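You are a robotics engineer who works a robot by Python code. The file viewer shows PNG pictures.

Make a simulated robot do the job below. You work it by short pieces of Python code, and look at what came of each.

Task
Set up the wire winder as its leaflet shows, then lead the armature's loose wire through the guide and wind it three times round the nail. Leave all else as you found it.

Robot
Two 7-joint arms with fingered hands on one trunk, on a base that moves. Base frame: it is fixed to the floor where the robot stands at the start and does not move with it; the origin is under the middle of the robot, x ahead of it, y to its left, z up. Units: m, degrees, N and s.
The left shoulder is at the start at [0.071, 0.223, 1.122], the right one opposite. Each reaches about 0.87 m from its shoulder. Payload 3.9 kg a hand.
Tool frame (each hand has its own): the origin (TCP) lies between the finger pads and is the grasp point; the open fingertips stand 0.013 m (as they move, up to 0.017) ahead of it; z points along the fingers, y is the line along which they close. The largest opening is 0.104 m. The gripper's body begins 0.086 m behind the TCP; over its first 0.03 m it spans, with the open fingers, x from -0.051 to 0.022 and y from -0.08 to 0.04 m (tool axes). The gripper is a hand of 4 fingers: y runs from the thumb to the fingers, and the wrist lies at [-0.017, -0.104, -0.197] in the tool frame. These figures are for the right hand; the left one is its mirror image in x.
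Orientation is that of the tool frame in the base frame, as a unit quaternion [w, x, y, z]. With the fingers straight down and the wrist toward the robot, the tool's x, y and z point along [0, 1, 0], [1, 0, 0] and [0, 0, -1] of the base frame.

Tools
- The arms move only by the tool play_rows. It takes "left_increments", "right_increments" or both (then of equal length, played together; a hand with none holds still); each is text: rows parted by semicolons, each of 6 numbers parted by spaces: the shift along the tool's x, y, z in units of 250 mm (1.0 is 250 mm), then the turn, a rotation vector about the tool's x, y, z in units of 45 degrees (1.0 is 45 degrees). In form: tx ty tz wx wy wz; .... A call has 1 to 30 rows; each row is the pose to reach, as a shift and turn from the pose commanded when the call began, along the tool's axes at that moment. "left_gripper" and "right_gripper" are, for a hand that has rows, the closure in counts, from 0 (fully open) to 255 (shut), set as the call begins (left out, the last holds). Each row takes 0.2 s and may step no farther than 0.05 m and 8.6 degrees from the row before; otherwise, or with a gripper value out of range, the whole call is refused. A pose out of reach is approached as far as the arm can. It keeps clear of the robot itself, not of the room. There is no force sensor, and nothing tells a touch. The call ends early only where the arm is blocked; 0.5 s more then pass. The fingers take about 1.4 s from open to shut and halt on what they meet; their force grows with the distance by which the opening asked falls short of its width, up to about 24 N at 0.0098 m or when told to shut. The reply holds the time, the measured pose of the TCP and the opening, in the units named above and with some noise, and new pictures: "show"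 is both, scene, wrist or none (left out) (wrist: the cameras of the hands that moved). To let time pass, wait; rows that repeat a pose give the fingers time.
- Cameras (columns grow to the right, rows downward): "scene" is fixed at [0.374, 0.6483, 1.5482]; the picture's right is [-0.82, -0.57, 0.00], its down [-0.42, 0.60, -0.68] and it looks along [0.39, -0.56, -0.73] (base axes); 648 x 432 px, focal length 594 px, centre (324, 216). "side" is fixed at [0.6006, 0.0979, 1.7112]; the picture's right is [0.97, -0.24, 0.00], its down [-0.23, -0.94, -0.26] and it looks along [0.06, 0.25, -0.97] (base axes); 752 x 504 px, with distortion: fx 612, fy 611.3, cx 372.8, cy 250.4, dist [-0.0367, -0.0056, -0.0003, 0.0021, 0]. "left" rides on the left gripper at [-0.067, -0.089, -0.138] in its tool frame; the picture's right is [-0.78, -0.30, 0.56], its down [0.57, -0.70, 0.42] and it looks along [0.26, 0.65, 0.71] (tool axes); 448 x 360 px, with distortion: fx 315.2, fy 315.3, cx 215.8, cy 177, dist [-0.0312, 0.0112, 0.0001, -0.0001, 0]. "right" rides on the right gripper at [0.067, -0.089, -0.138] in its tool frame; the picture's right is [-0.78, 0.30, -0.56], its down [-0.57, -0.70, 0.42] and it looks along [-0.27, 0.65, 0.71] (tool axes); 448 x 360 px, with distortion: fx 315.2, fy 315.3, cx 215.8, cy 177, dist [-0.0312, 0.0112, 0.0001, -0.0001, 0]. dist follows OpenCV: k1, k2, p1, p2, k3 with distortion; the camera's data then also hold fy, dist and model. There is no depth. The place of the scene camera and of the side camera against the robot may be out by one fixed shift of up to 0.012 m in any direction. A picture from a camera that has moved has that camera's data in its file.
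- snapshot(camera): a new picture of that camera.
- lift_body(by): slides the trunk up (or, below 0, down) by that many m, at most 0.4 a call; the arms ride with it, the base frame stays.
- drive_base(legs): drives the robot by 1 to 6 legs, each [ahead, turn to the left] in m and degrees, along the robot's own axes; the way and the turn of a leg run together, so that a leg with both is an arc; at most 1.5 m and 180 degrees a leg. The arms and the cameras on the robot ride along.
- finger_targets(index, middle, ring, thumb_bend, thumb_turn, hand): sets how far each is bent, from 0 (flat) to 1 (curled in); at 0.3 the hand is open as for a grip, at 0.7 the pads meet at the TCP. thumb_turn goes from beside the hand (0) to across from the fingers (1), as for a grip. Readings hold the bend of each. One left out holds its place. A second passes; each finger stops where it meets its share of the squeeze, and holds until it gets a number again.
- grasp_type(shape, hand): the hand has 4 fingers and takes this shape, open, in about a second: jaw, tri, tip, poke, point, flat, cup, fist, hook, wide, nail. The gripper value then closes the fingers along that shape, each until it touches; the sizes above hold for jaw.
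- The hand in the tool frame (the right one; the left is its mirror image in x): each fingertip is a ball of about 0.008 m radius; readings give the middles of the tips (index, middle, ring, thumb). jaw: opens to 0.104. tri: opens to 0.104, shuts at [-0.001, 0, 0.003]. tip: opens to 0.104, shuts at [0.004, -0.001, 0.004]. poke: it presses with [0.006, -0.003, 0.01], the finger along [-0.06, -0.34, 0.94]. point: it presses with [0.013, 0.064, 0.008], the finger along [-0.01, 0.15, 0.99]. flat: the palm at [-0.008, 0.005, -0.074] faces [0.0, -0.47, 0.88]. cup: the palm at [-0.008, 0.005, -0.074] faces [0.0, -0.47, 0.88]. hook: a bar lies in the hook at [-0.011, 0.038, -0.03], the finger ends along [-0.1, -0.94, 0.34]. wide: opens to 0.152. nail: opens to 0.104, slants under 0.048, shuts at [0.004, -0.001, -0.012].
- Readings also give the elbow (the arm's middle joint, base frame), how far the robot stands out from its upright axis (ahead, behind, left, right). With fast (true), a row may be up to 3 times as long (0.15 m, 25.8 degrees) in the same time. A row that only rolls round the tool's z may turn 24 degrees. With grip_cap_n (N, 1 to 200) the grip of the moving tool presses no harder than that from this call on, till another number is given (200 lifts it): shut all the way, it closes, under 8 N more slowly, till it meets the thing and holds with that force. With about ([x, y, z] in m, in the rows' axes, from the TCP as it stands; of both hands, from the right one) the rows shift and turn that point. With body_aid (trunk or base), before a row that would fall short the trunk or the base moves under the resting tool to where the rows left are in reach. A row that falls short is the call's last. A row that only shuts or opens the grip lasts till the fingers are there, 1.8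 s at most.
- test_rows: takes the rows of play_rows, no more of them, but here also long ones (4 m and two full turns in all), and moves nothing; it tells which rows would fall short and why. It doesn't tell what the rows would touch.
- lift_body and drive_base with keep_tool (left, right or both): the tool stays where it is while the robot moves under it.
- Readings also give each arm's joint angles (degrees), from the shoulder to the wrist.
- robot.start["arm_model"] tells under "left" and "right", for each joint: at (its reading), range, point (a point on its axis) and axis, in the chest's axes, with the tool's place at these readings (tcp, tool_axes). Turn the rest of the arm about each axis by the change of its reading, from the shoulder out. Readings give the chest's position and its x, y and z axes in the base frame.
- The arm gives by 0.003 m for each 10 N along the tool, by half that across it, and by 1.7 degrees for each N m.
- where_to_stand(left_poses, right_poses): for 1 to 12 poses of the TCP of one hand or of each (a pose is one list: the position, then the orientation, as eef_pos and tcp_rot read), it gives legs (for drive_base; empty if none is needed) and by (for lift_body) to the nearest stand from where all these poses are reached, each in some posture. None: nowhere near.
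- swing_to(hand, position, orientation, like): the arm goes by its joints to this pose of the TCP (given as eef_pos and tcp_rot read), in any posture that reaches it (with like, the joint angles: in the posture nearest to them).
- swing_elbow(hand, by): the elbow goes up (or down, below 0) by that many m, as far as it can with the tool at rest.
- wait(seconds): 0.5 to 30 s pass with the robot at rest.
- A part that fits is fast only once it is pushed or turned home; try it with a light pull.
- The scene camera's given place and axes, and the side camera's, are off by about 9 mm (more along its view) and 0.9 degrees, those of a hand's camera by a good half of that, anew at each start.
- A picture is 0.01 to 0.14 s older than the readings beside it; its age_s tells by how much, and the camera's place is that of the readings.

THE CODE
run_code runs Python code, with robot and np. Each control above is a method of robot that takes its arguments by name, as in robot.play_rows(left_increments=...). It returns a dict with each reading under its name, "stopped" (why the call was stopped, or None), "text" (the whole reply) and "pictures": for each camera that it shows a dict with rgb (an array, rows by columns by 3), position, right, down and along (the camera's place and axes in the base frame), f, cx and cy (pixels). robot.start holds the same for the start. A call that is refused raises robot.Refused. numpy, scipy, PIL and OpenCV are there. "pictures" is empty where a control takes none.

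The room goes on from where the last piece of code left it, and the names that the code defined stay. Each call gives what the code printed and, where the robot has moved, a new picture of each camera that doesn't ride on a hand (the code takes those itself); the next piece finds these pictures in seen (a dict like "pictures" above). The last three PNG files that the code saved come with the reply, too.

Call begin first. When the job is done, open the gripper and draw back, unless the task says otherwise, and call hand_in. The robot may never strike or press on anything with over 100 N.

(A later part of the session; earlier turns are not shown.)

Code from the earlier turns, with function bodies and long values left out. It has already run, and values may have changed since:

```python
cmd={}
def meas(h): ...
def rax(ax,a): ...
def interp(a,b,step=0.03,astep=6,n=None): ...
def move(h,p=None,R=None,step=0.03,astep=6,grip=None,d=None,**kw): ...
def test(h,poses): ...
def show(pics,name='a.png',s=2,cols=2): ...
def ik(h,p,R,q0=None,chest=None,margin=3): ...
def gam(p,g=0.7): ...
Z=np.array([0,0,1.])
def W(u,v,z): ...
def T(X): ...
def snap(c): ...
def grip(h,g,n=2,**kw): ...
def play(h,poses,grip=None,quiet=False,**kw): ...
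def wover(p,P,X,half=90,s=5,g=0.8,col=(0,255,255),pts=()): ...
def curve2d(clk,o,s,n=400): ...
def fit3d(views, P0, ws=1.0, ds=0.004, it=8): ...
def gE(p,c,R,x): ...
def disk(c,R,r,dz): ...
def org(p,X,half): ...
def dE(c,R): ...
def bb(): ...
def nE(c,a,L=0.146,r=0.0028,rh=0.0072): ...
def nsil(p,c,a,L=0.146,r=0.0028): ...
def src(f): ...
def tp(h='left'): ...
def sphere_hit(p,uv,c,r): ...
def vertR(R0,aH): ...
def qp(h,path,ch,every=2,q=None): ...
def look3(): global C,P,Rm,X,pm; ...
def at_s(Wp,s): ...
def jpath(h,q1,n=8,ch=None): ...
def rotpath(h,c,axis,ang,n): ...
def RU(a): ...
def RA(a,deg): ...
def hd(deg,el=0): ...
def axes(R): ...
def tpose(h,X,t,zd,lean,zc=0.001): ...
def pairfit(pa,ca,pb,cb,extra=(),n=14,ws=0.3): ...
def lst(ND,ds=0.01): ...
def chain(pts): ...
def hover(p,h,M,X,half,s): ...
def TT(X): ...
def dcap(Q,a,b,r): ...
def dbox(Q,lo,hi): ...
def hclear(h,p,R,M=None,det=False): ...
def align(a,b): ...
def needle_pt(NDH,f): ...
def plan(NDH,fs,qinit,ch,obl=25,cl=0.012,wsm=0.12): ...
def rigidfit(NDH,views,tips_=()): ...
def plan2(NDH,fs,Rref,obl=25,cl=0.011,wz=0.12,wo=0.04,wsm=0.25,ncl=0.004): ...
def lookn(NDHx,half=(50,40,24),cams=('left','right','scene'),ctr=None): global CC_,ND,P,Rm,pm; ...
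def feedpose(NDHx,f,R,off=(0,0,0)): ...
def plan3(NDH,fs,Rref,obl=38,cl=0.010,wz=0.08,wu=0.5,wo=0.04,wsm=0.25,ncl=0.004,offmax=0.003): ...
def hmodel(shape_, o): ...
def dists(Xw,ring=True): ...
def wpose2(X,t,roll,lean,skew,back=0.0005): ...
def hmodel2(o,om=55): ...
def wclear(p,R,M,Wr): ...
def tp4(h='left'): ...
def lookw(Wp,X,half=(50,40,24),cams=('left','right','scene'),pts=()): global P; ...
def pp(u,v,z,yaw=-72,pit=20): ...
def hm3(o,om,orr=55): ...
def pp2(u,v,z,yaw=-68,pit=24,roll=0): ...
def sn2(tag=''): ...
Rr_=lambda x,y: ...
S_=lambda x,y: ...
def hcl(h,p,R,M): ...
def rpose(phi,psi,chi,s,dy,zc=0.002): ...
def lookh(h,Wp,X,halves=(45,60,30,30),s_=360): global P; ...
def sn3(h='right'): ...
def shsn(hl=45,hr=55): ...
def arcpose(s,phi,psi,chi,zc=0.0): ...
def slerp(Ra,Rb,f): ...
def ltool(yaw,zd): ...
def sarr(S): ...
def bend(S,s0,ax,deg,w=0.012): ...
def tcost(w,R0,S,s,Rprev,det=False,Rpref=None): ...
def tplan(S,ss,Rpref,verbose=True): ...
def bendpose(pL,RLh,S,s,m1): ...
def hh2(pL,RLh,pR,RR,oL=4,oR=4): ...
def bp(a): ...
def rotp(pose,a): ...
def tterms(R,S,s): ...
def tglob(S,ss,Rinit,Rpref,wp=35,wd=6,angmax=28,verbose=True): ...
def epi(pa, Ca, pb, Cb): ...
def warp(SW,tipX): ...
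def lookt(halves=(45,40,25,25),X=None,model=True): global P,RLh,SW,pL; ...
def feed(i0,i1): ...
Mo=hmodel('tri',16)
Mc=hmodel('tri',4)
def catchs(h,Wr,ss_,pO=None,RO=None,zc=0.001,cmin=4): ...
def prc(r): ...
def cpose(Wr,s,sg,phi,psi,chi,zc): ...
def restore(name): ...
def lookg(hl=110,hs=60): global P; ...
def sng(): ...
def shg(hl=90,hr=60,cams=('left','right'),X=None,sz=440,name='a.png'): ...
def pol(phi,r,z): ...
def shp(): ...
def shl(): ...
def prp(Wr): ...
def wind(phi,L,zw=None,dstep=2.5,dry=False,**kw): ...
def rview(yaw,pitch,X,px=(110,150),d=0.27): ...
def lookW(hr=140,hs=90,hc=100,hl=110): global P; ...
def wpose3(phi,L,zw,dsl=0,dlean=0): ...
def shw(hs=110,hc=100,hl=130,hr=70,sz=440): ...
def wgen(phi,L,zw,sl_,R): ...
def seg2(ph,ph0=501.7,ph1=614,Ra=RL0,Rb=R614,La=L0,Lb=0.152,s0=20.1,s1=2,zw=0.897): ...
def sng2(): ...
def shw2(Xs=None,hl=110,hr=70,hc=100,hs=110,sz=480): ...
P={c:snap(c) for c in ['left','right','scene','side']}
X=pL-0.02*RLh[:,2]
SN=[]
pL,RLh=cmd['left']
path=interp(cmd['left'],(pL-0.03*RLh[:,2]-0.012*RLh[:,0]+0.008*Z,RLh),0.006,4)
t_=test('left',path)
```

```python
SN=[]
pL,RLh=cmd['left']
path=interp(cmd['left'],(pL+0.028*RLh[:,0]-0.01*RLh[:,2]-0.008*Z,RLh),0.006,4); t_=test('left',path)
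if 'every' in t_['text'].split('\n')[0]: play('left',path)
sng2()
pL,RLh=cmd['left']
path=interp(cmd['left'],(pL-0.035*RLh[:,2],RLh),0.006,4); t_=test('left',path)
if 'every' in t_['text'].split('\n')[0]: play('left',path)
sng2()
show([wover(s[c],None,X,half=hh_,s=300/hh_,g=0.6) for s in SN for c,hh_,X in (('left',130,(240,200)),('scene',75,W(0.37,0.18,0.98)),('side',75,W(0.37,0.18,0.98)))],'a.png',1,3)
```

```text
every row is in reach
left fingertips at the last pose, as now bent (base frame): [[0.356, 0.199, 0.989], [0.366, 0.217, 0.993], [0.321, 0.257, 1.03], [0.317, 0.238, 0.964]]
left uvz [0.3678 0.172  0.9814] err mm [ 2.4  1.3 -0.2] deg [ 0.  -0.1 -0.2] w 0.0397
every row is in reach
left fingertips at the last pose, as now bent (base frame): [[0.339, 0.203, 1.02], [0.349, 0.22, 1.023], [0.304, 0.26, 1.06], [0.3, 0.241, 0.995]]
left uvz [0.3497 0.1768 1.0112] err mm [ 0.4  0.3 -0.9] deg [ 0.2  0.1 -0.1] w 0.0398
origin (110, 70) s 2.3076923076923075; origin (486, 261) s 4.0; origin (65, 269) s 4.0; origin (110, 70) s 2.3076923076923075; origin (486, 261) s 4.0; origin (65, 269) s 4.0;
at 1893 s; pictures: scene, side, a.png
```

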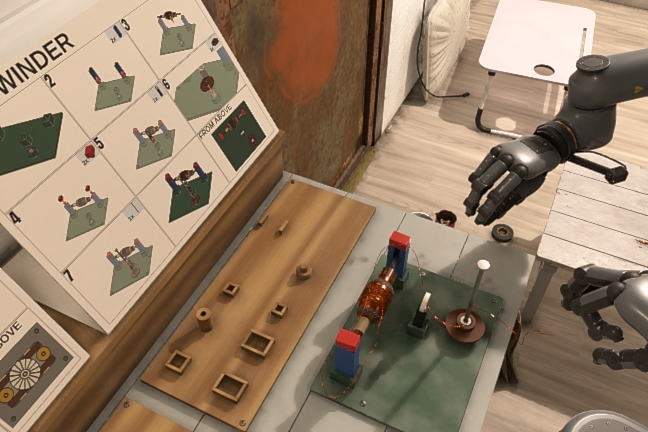

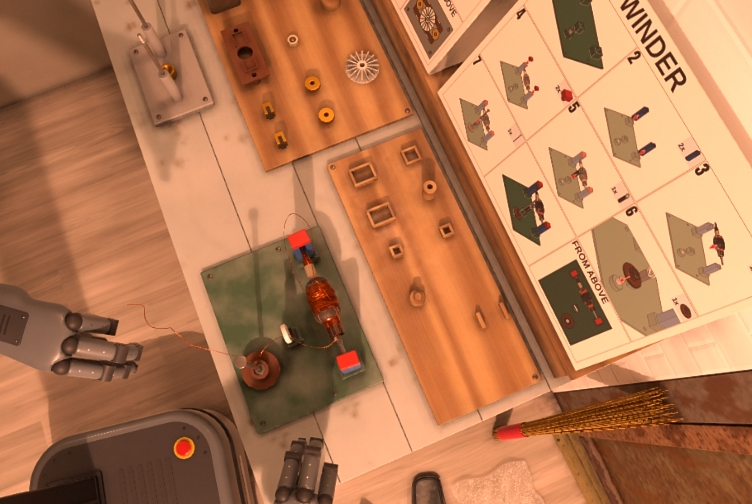

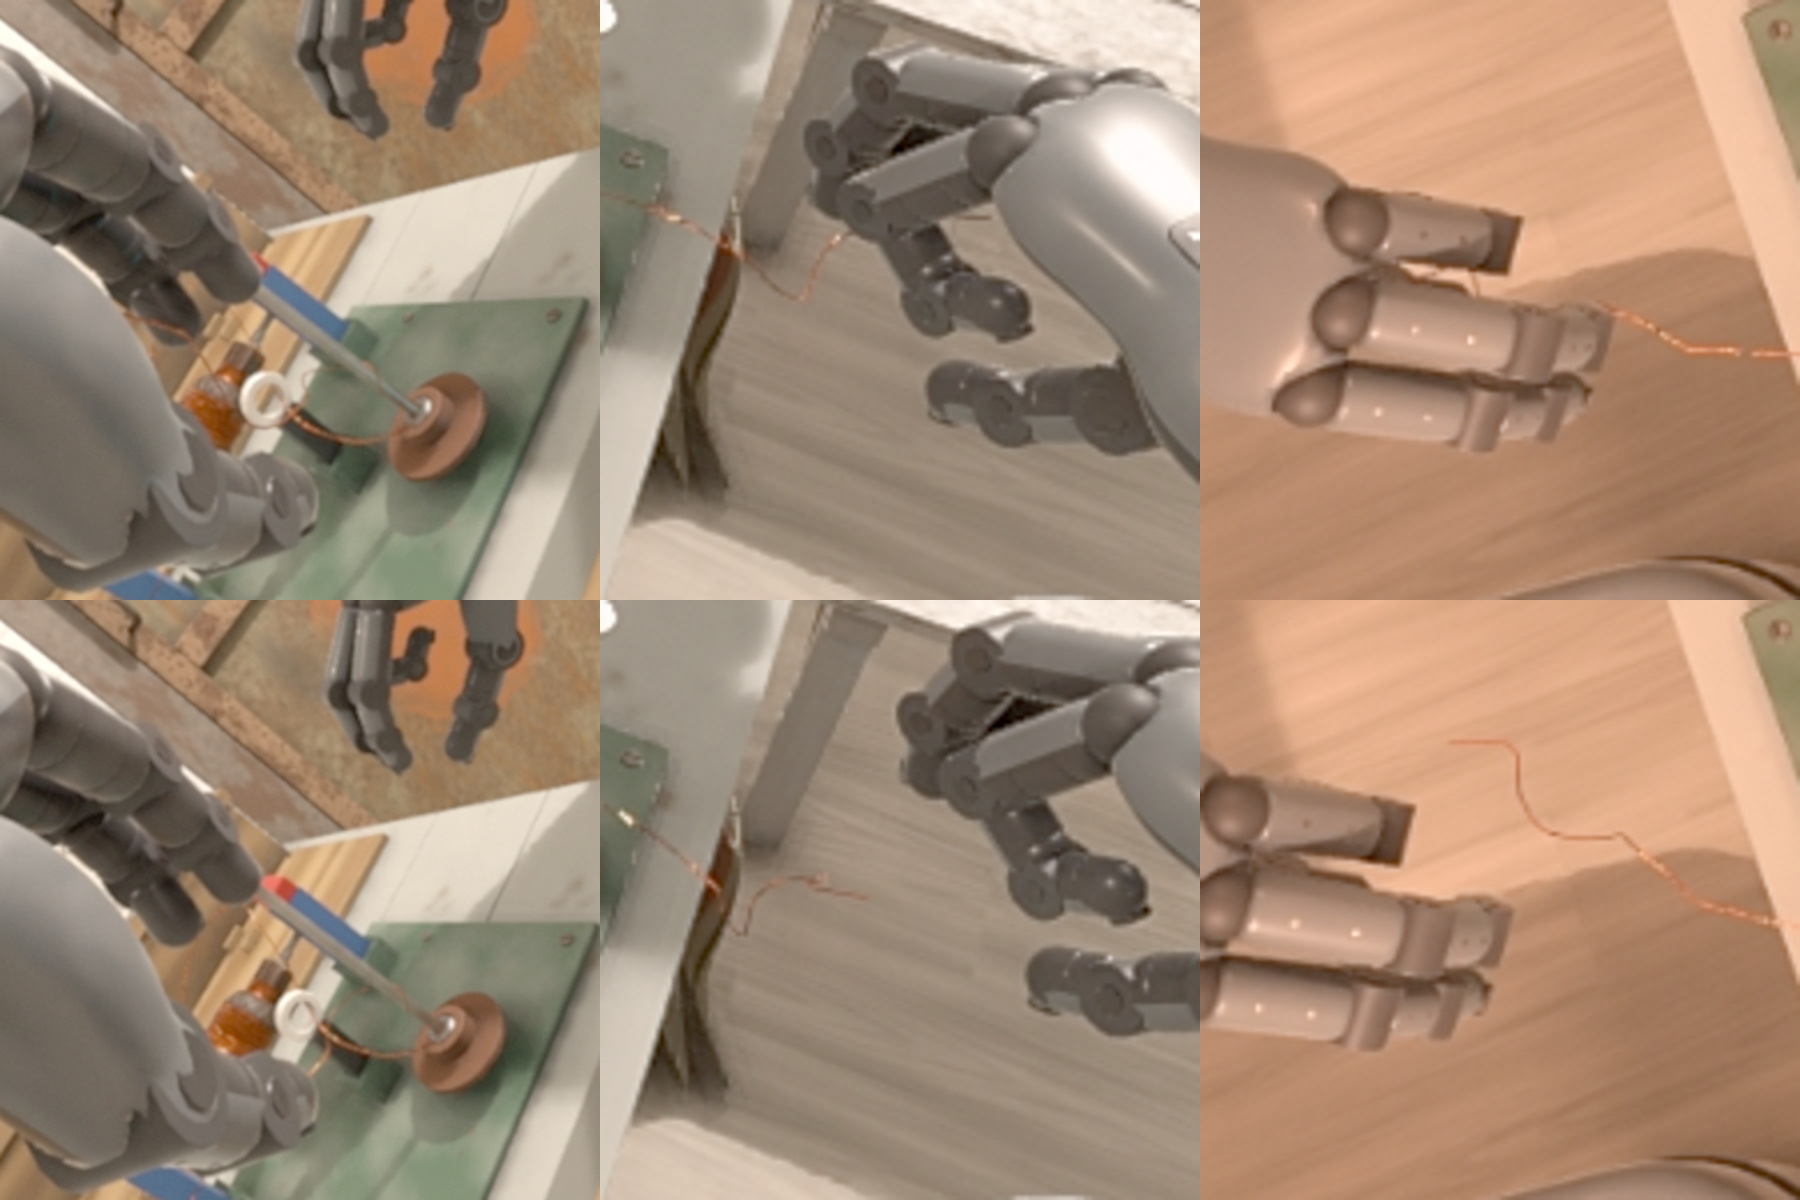

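```python
r=move('left',d=W(-0.0,-0.03,0.05)-W(0,0,0),step=0.02)
Xl=W(0.42,0.165,0.94); pR,RR=rview(72,45,Xl,(120,120),0.36); print(T(pR))
path=interp(cmd['right'],(pR,RR),0.02,5); t_=test('right',path); c_=min(hclear('right',p,R,Mo) for p,R in path); h_=min(hh2(*meas('left'),p,R,40,20) for p,R in path); print(c_,h_)
if 'every' in t_['text'].split('\n')[0] and c_>0.02 and h_>40: play('right',path)
P={c:snap(c) for c in ['left','right','scene','side']}
show([wover(P[c],None,X,half=hh_,s=440/hh_,g=0.6) for c,hh_,X in (('right',88,Xl),('left',130,(200,230)),('scene',55,Xl+W(-0.01,0,0)-W(0,0,0)),('side',80,Xl))],'a.png',1,2)
```

```text
left uvz [0.3488 0.1482 1.0605] err mm [-0.5  1.7 -1.6] deg [ 0.2  0.1 -0.1] w 0.0398
[ 0.4454 -0.051   0.9339]
every row is in reach
right fingertips at the last pose, as now bent (base frame): [[0.443, 0.033, 0.943], [0.462, 0.03, 0.943], [0.471, -0.031, 0.966], [0.447, 0.005, 0.918]]
0.077102982306057 168
right uvz [ 0.447  -0.0486  0.9341] err mm [1.5 2.3 0.2] deg [-0.   0.  -0.2] w 0.0194
origin (35, 34) s 5.0; origin (70, 100) s 3.3846153846153846; origin (463, 276) s 8.0; origin (113, 263) s 5.5;
at 1895 s; pictures: scene, side, a.png
```

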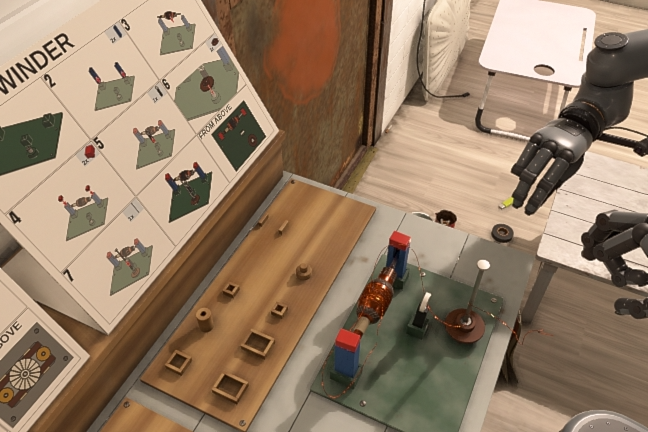

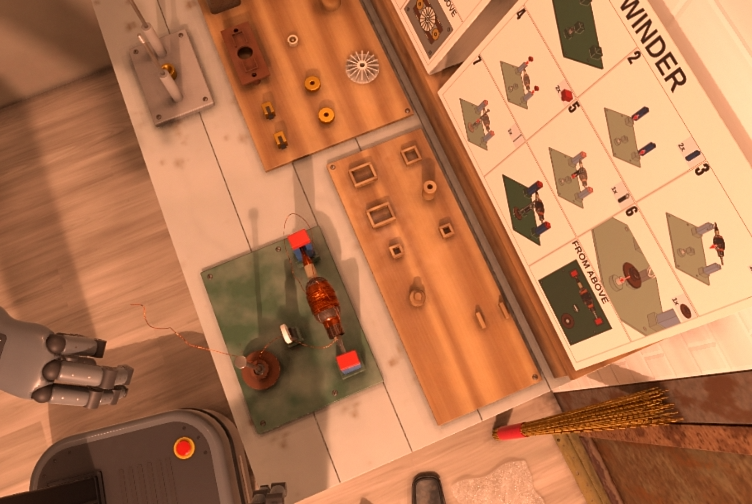

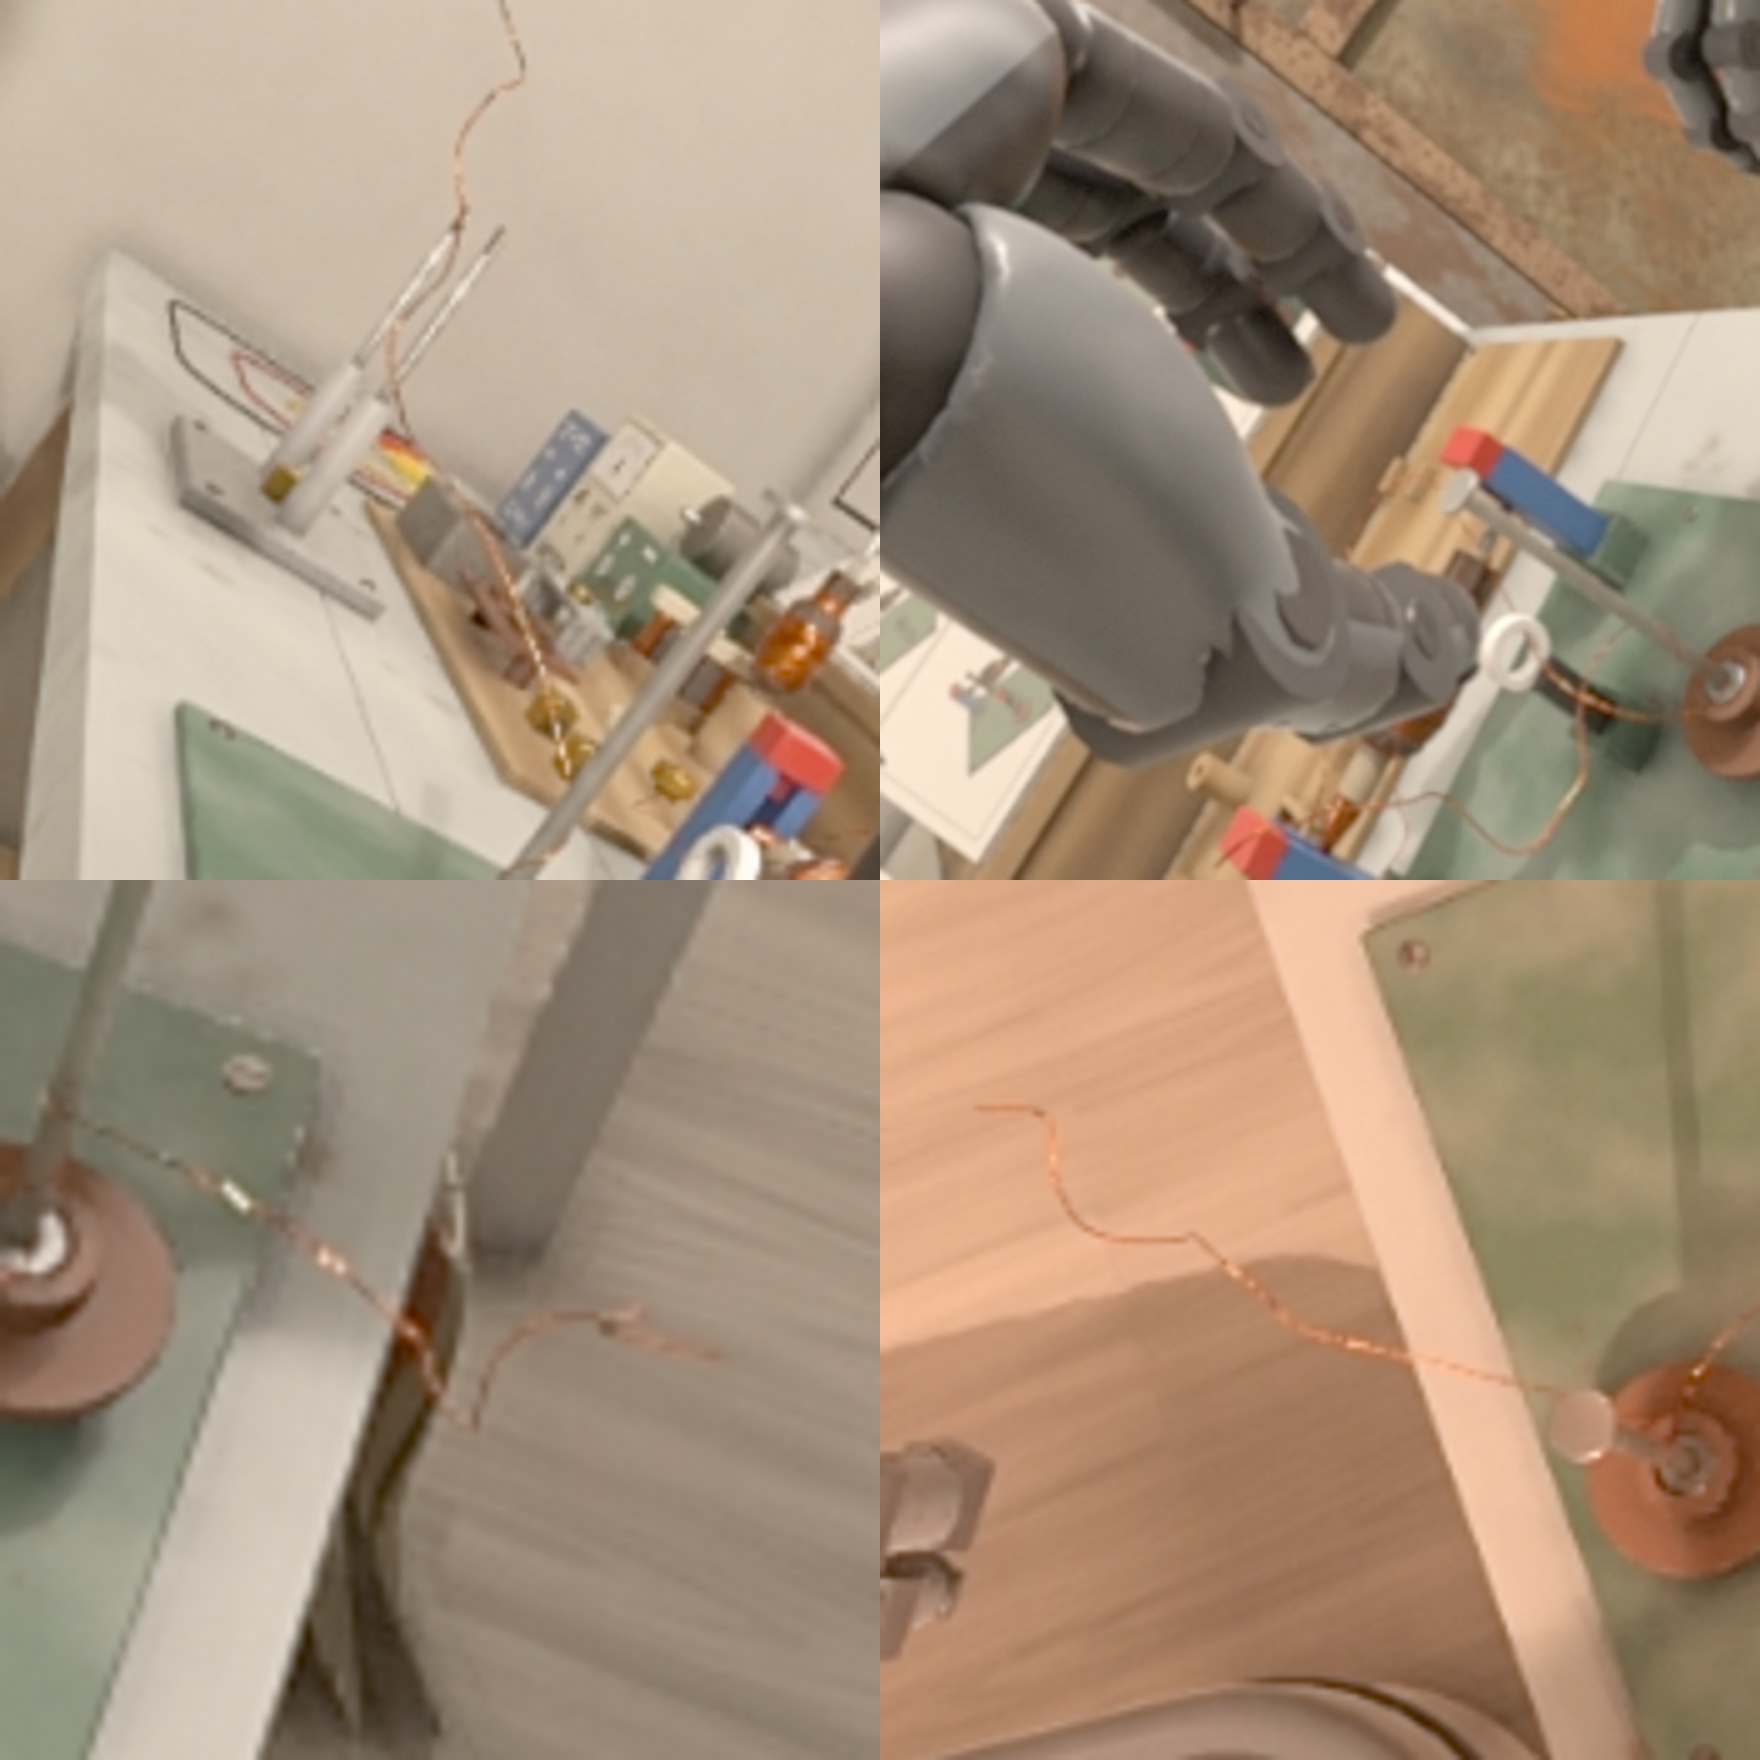

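```python
Cr=curve2d([(502,0),(512,35),(522,62),(520,80),(492,97),(468,125),(457,160),(461,200),(459,235),(440,275),(400,320),(390,355),(397,400),(410,440),(445,478),(480,520),(510,580),(540,660),(558,730),(568,778)],(35,34),5.0)
Cd=curve2d([(x-880,y-880) for x,y in [(976,1107),(1010,1108),(1040,1111),(1052,1128),(1054,1170),(1066,1205),(1100,1235),(1145,1241),(1190,1236),(1225,1265),(1260,1295),(1298,1328),(1350,1346),(1420,1361),(1500,1380),(1560,1395),(1620,1415),(1650,1424)]],(113,263),5.5)
Cs=curve2d([(x,y-880) for x,y in [(600,1315),(550,1318),(510,1340),(487,1380),(478,1420),(460,1418),(435,1380),(400,1325),(330,1258),(240,1196),(160,1155),(80,1122)]],(463,276),8.0)
W0=epi(P['right'],Cr[::3],P['side'],Cd)
Wr=fit3d([(P['right'],Cr),(P['side'],Cd)],W0,ws=0.4,it=10)
print(len(Wr)*4); prp(Wr[::2])
show([wover(P[c],Wr[::2],X,half=hh_,s=440/hh_,g=0.6) for c,hh_,X in (('right',100,(122,112)),('left',90,(250,290)),('scene',55,Xl+W(-0.01,0,0)-W(0,0,0)),('side',80,Xl))],'a.png',1,2)
```

```text
rms px 0.18
212
130 133 1.024 | 128 127 1.02 | 128 123 1.016 | 130 121 1.011 | 132 119 1.006 | 135 116 1.0 | 136 112 0.994 | 136 107 0.987 | 135 103 0.981 | 134 101 0.974 | 133 102 0.966 | 133 103 0.958 | 133 101 0.952 | 135 97 0.946 | 136 90 0.942 | 138 83 0.938 | 139 75 0.936 | 139 68 0.934 | 138 60 0.933 | 137 53 0.931 | 135 45 0.927 | 134 38 0.923 | 131 32 0.919 | 127 25 0.914 | 122 19 0.909 | 114 14 0.904 | 97 9 0.899 | 
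origin (22, 12) s 4.4; origin (160, 200) s 4.888888888888889; origin (463, 276) s 8.0; origin (113, 263) s 5.5;
at 1895 s; pictures: a.png
```

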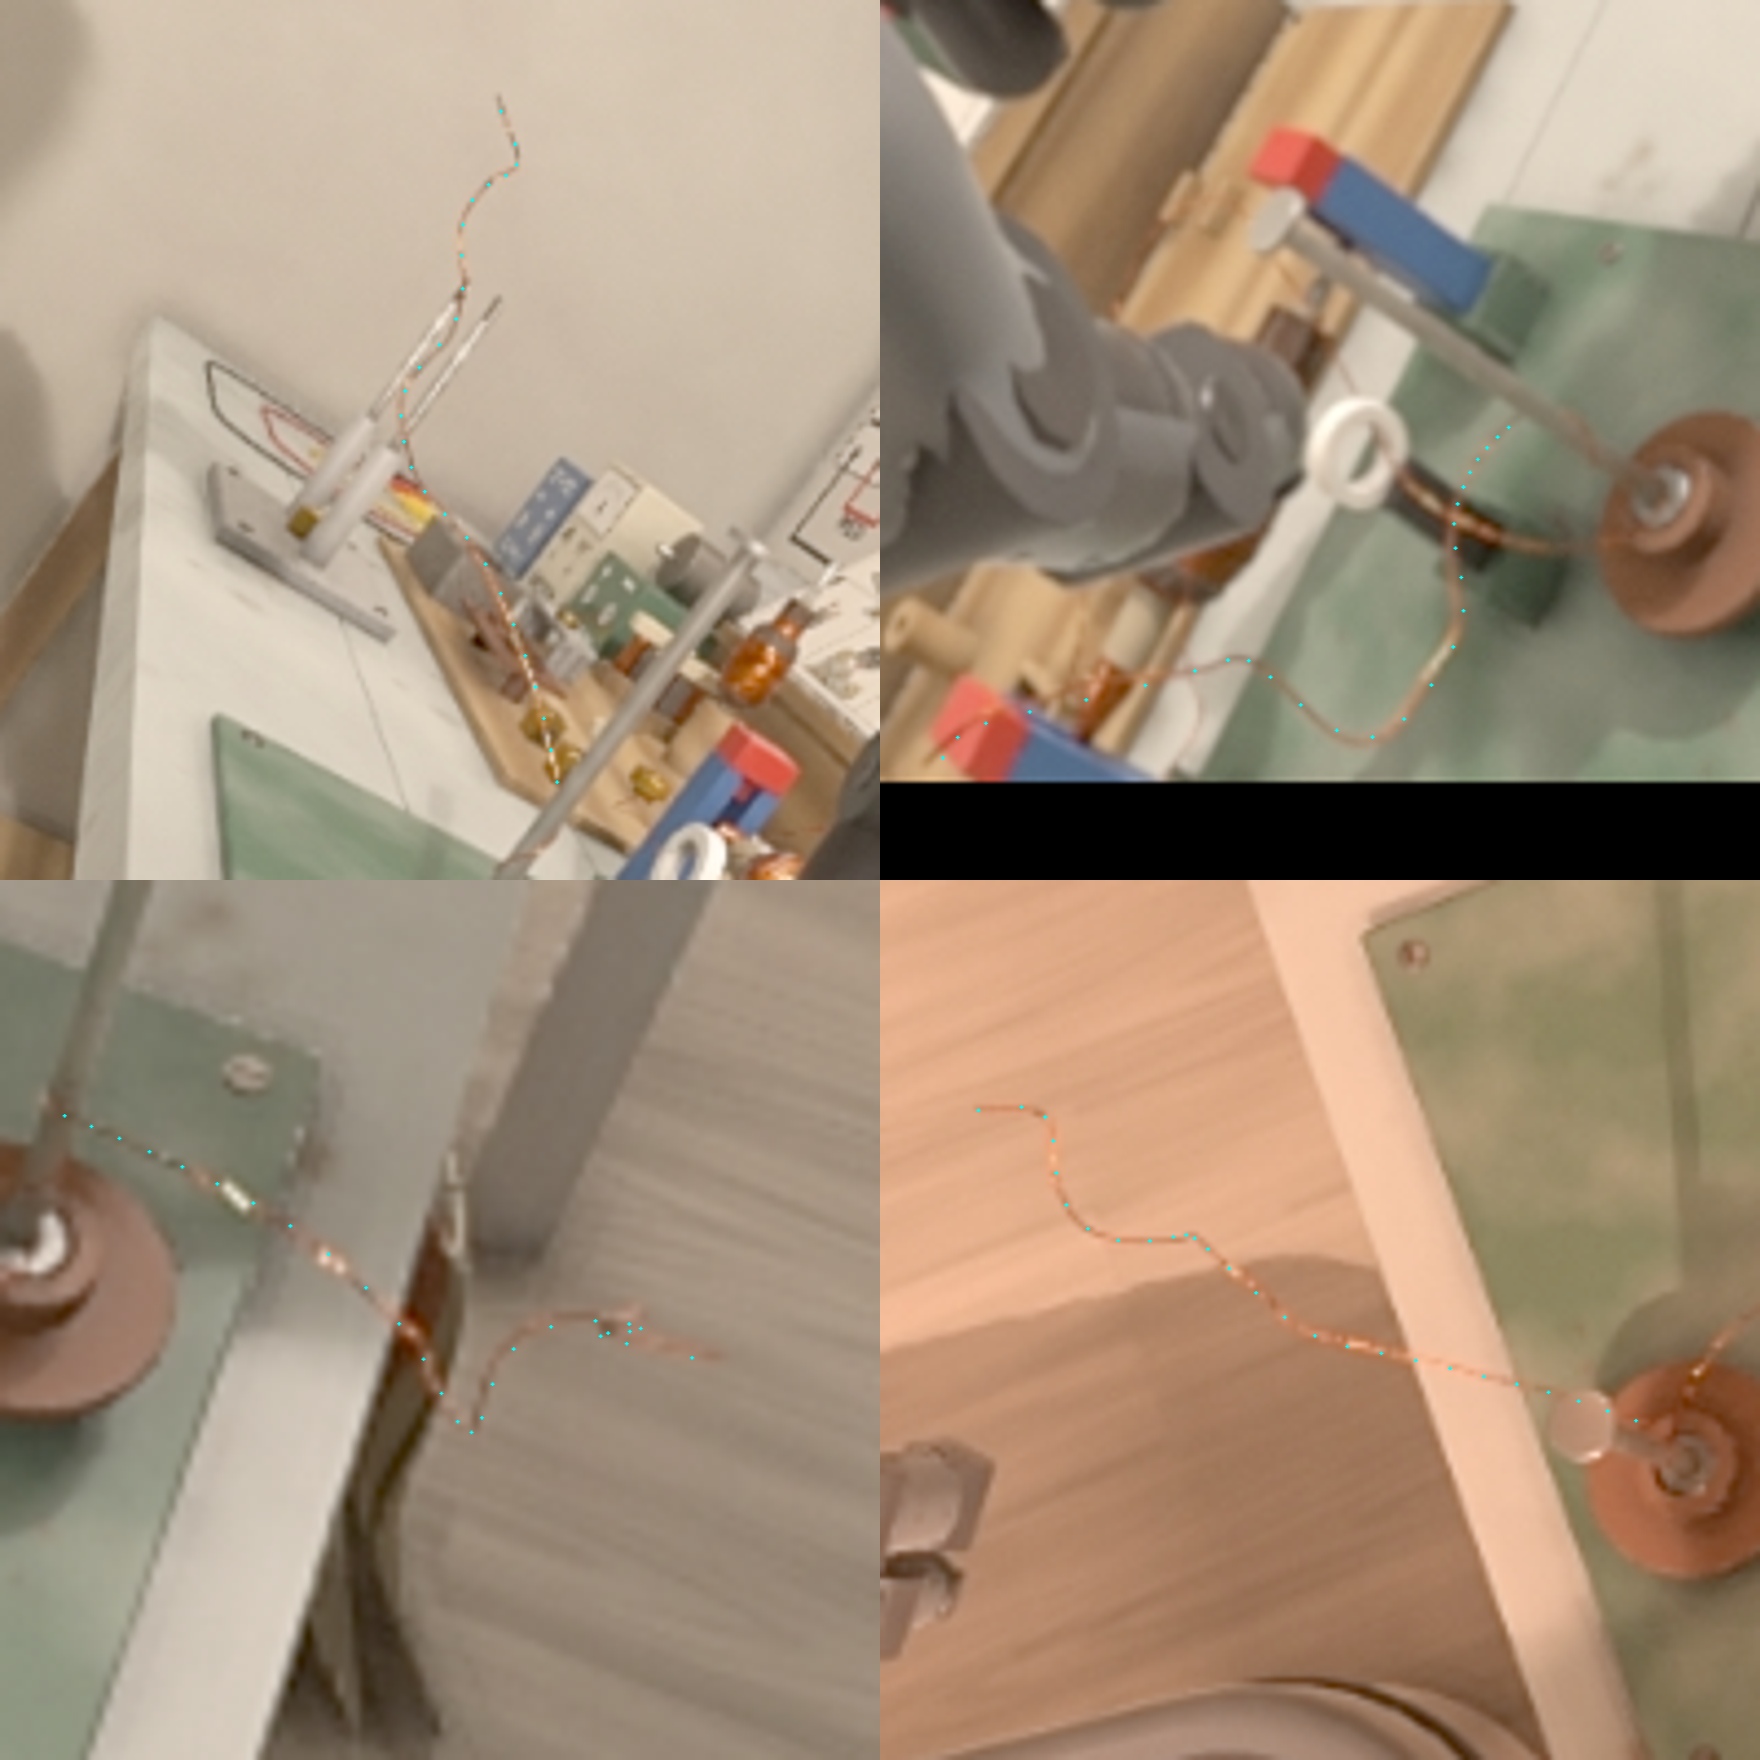

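```python
Xk=at_s(Wr,0.098)[0]; print(T(Xk))
Mw=hmodel('tri',40)
out=[]
for yaw in (-125,-115,-105,-95):
  for ln in (-10,0,10,20):
    for tl in (-25,-15,0):
      for dx in (-0.01,-0.005,0,0.005):
        for dz in (-0.008,-0.012):
          z=-Z*np.cos(np.radians(ln))-hd(135)*np.sin(np.radians(ln)); R=ltool(yaw,z)@rax((1,0,0),tl)
          p=Xk-R@np.array([dx,0,dz]); 
          wc=wclear(p,R,Mc,Wr)*1000; wo=min(wclear(p-k*0.01*R[:,2],R,Mw,Wr) for k in range(0,10))*1000; c=hclear('left',p,R,Mw)*1000
          out.append((min(wo,8)+min(wc,3)+min(c,30)*0.2,yaw,ln,tl,dx,dz,round(wc,1),round(wo,1),round(c),p,R))
out.sort(key=lambda o:-o[0])
for o in out[:30]:
    q,e=ik('left',o[-2],o[-1],[-9,23,8,105,81,-110,-75]); print(np.round(o[:9],3),T(o[-2]),T(o[-1][:,2]).round(2),np.round(q),round(e,1))
```

```text
[0.4048 0.1852 0.9468]
[  12.719 -125.     -10.     -25.       0.005   -0.012   -0.5      7.2     40.   ] [0.3965 0.1853 0.9368] [-0.36 -0.23 -0.91] [   7.   31.   -8.   87.   90. -112.  -92.] 0.0
[  12.667 -125.     -10.       0.       0.005   -0.012   -1.3     10.7     41.   ] [0.3993 0.1895 0.9359] [-0.12  0.12 -0.98] [   2.   29.  -12.  105.   65. -110.  -86.] 0.0
[  12.52  -105.     -10.     -25.      -0.005   -0.008   -0.8      7.3     31.   ] [0.4078 0.1816 0.9386] [-0.23 -0.29 -0.93] [  -2.   22.    6.   96.   80. -107.  -83.] 0.0
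[  12.513 -115.       0.       0.      -0.01    -0.008   -0.9     11.6     27.   ] [0.4139 0.181  0.9388] [ 0.  0. -1.] [  -4.   26.   -6.  110.   64. -101.  -86.] 0.0
[  12.431 -125.     -10.     -25.       0.005   -0.008   -1.6      9.2     40.   ] [0.3979 0.1862 0.9404] [-0.36 -0.23 -0.91] [   7.   32.   -8.   87.   91. -112.  -92.] 0.0
[  12.071 -125.       0.       0.      -0.01    -0.008   -1.9     12.8     33.   ] [0.413  0.1795 0.9388] [ 0.  0. -1.] [  -1.   28.   -9.  108.   66. -105.  -93.] 0.0
[  11.982 -125.     -10.     -15.       0.005   -0.008   -2.       8.2     40.   ] [0.3986 0.1873 0.94  ] [-0.27 -0.09 -0.96] [   4.   30.   -7.   95.   80. -112.  -89.] 0.0
[  11.963 -115.     -10.     -25.      -0.01    -0.008   -1.      17.1     25.   ] [0.4114 0.1789 0.9379] [-0.29 -0.27 -0.92] [   4.   23.    2.   89.   82. -112.  -88.] 0.0
[  11.83  -105.     -10.     -25.      -0.01    -0.012   -1.4     10.1     26.   ] [0.4117 0.1792 0.9342] [-0.23 -0.29 -0.93] [  -1.   22.    5.   95.   79. -106.  -84.] 0.0
[  11.745 -115.     -10.     -25.      -0.005   -0.008   -2.2     12.6     30.   ] [0.4069 0.181  0.9387] [-0.29 -0.27 -0.92] [   3.   24.    2.   90.   82. -112.  -87.] 0.0
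[  11.558 -125.     -10.     -25.       0.      -0.012   -2.4     11.5     35.   ] [0.4006 0.1824 0.936 ] [-0.36 -0.23 -0.91] [   8.   31.   -8.   86.   90. -112.  -92.] 0.0
[  11.556 -125.       0.     -15.      -0.01    -0.008   -2.4      8.8     33.   ] [0.4118 0.1778 0.9391] [-0.15 -0.21 -0.97] [   3.   25.   -2.   96.   77. -111.  -98.] 0.0
[  11.407 -105.     -10.     -25.      -0.01    -0.008   -2.      11.7     27.   ] [0.4126 0.1803 0.9379] [-0.23 -0.29 -0.93] [  -1.   22.    5.   95.   80. -106.  -83.] 0.0
[  11.362 -105.     -10.     -15.      -0.005   -0.008   -2.       9.5     27.   ] [0.4081 0.1829 0.9383] [-0.19 -0.13 -0.97] [  -3.   23.    1.  102.   72. -104.  -79.] 0.0
[  11.323 -105.     -10.     -15.      -0.01    -0.008   -1.2     13.8     22.   ] [0.4129 0.1817 0.9375] [-0.19 -0.13 -0.97] [  -2.   23.    1.  101.   72. -104.  -79.] 0.0
[  11.13  -115.     -10.       0.       0.005   -0.012   -2.9     10.4     35.   ] [0.3989 0.1888 0.9358] [-0.12  0.12 -0.98] [  -2.   28.   -9.  108.   62. -106.  -80.] 0.0
[  11.098 -105.     -10.     -15.      -0.01    -0.012   -1.3     12.1     22.   ] [0.4121 0.1811 0.9336] [-0.19 -0.13 -0.97] [  -2.   23.    0.  101.   72. -104.  -80.] 0.0
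[  11.014 -115.       0.       0.      -0.005   -0.008   -2.8      7.9     32.   ] [0.4094 0.1831 0.9388] [ 0.  0. -1.] [  -5.   27.   -6.  111.   64. -101.  -87.] 0.0
[ 10.997 -95.    -10.    -15.     -0.005  -0.008  -0.3     5.7    28.   ] [0.4086 0.1837 0.9383] [-0.14 -0.14 -0.98] [ -7.  21.   3. 107.  69. -99. -74.] 0.0
[  10.993 -125.     -10.     -15.       0.005   -0.012   -1.1      6.1     40.   ] [0.3976 0.187  0.9362] [-0.27 -0.09 -0.96] [   4.   29.   -7.   95.   79. -112.  -90.] 0.0
[  10.976 -125.     -10.       0.       0.005   -0.008   -3.      13.1     41.   ] [0.3998 0.1891 0.9398] [-0.12  0.12 -0.98] [   2.   29.  -12.  106.   65. -111.  -86.] 0.0
[  10.927 -105.       0.       0.      -0.005   -0.008   -0.9      6.1     29.   ] [0.4097 0.184  0.9388] [ 0.  0. -1.] [ -8.  24.  -3. 113.  62. -98. -80.] 0.0
[  10.879 -115.     -10.     -25.       0.      -0.008   -3.1      8.3     34.   ] [0.4025 0.1831 0.9395] [-0.29 -0.27 -0.92] [   2.   24.    2.   91.   82. -112.  -87.] 0.0
[ 10.675 -95.    -10.    -15.     -0.01   -0.008  -2.4     9.5    25.   ] [0.4135 0.1833 0.9377] [-0.14 -0.14 -0.98] [ -6.  21.   3. 106.  69. -99. -74.] 0.0
[  10.656 -125.     -10.     -15.       0.      -0.012   -3.3     10.4     35.   ] [0.4016 0.1841 0.9353] [-0.27 -0.09 -0.96] [   5.   29.   -8.   94.   79. -112.  -90.] 0.0
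[  10.575 -105.       0.       0.      -0.01    -0.008   -2.3      9.6     24.   ] [0.4145 0.1827 0.9388] [ 0.  0. -1.] [ -7.  24.  -3. 112.  62. -98. -80.] 0.0
[  10.551 -125.     -10.     -25.       0.      -0.008   -3.4     13.4     35.   ] [0.402  0.1834 0.9396] [-0.36 -0.23 -0.91] [   8.   31.   -8.   86.   90. -112.  -92.] 0.0
[  10.499 -115.       0.     -25.      -0.01    -0.008   -2.2      6.7     34.   ] [0.4125 0.178  0.9396] [-0.18 -0.38 -0.91] [   1.   22.    6.   91.   84. -111.  -96.] 0.0
[  10.494 -125.     -10.     -15.       0.      -0.008   -3.5     12.4     35.   ] [0.4027 0.1845 0.9392] [-0.27 -0.09 -0.96] [   5.   29.   -8.   94.   80. -112.  -89.] 0.0
[  10.429 -115.     -10.     -15.      -0.01    -0.008   -2.      17.6     22.   ] [0.4119 0.1802 0.9375] [-0.23 -0.11 -0.97] [   2.   25.   -2.   97.   74. -110.  -84.] 0.0
at 1895 s; pictures: none, as the robot has not moved
```

```python
ln=-8; z=-Z*np.cos(np.radians(ln))-hd(135)*np.sin(np.radians(ln)); RC=ltool(-120,z)@rax((1,0,0),-6)
pC=Xk-RC@np.array([0.004,0,-0.015]); print(T(pC),np.round(ik('left',pC,RC,[-9,23,8,105,81,-110,-75])[0]),'closed',wclear(pC,RC,Mc,Wr),[round(wclear(pC-k*0.01*RC[:,2],RC,Mw,Wr)*1000) for k in range(14)],hclear('left',pC,RC,Mw,True))
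pH=pC-0.145*RC[:,2]
path=interp(cmd['left'],(cmd['left'][0]+0.025*Z,cmd['left'][1]),0.02,4); path+=interp(path[-1],(pH,RC),0.02,4)
print(len(path),'wc',min(wclear(p,R,Mw,Wr) for p,R in path),'hh',min(hh2(p,R,*meas('right'),40,20) for p,R in path))
t_=test('left',path[:29]+[(pC,RC)])
if 'every' in t_['text'].split('\n')[0]:
    r=play('left',path,grip=125); print(tp())
    r=move('left',pC-0.05*RC[:,2],RC,step=0.015)
    P0={c:snap(c) for c in ['left','right','scene','side']}
    r=move('left',pC,RC,step=0.01)
    P={c:snap(c) for c in ['left','right','scene','side']}
    X=at_s(Wr,0.08)[0]
    show([wover(p_[c],Wr[::2],X,half=h_,s=320/h_,g=0.6) for p_ in (P0,P) for c,h_ in (('left',110),('right',80),('side',70))],'a.png',1,3)
```

```text
[0.3991 0.1873 0.9325] [  -0.   27.   -7.  103.   69. -108.  -87.] closed -0.0013438605411908323 [4, 10, 16, 23, 28, 28, 28, 27, 27, 27, 29, 34, 40, 48] {'arm': 152, 'post': 143, 'nail': 38, 'plate': 93, 'guide': 110}
24 wc 0.03894740147024832 hh 172
every row is in reach
left fingertips at the last pose, as now bent (base frame): [[0.349, 0.22, 0.931], [0.368, 0.213, 0.929], [0.407, 0.24, 0.981], [0.379, 0.272, 0.927]]
left uvz [0.4207 0.1867 1.0752] err mm [-0.3  0.5 -0.7] deg [-0.1 -0.4  0.1] w 0.0503
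[[-10.0, 34.2, 4.2], [11.1, 33.6, 4.1], [0.2, -35.1, 2.6]]
left uvz [0.4073 0.1866 0.9811] err mm [ 0.6 -0.4 -0.9] deg [ 0.1 -0.5  0. ] w 0.0503
left uvz [0.4003 0.1875 0.9325] err mm [ 1.1  0.1 -0. ] deg [-0.  -0.4  0.2] w 0.0503
origin (121, 136) s 2.909090909090909; origin (38, 12) s 4.0; origin (99, 257) s 4.571428571428571; origin (68, 108) s 2.909090909090909; origin (39, 13) s 4.0; origin (99, 257) s 4.571428571428571;
at 1904 s; pictures: scene, side, a.png
```

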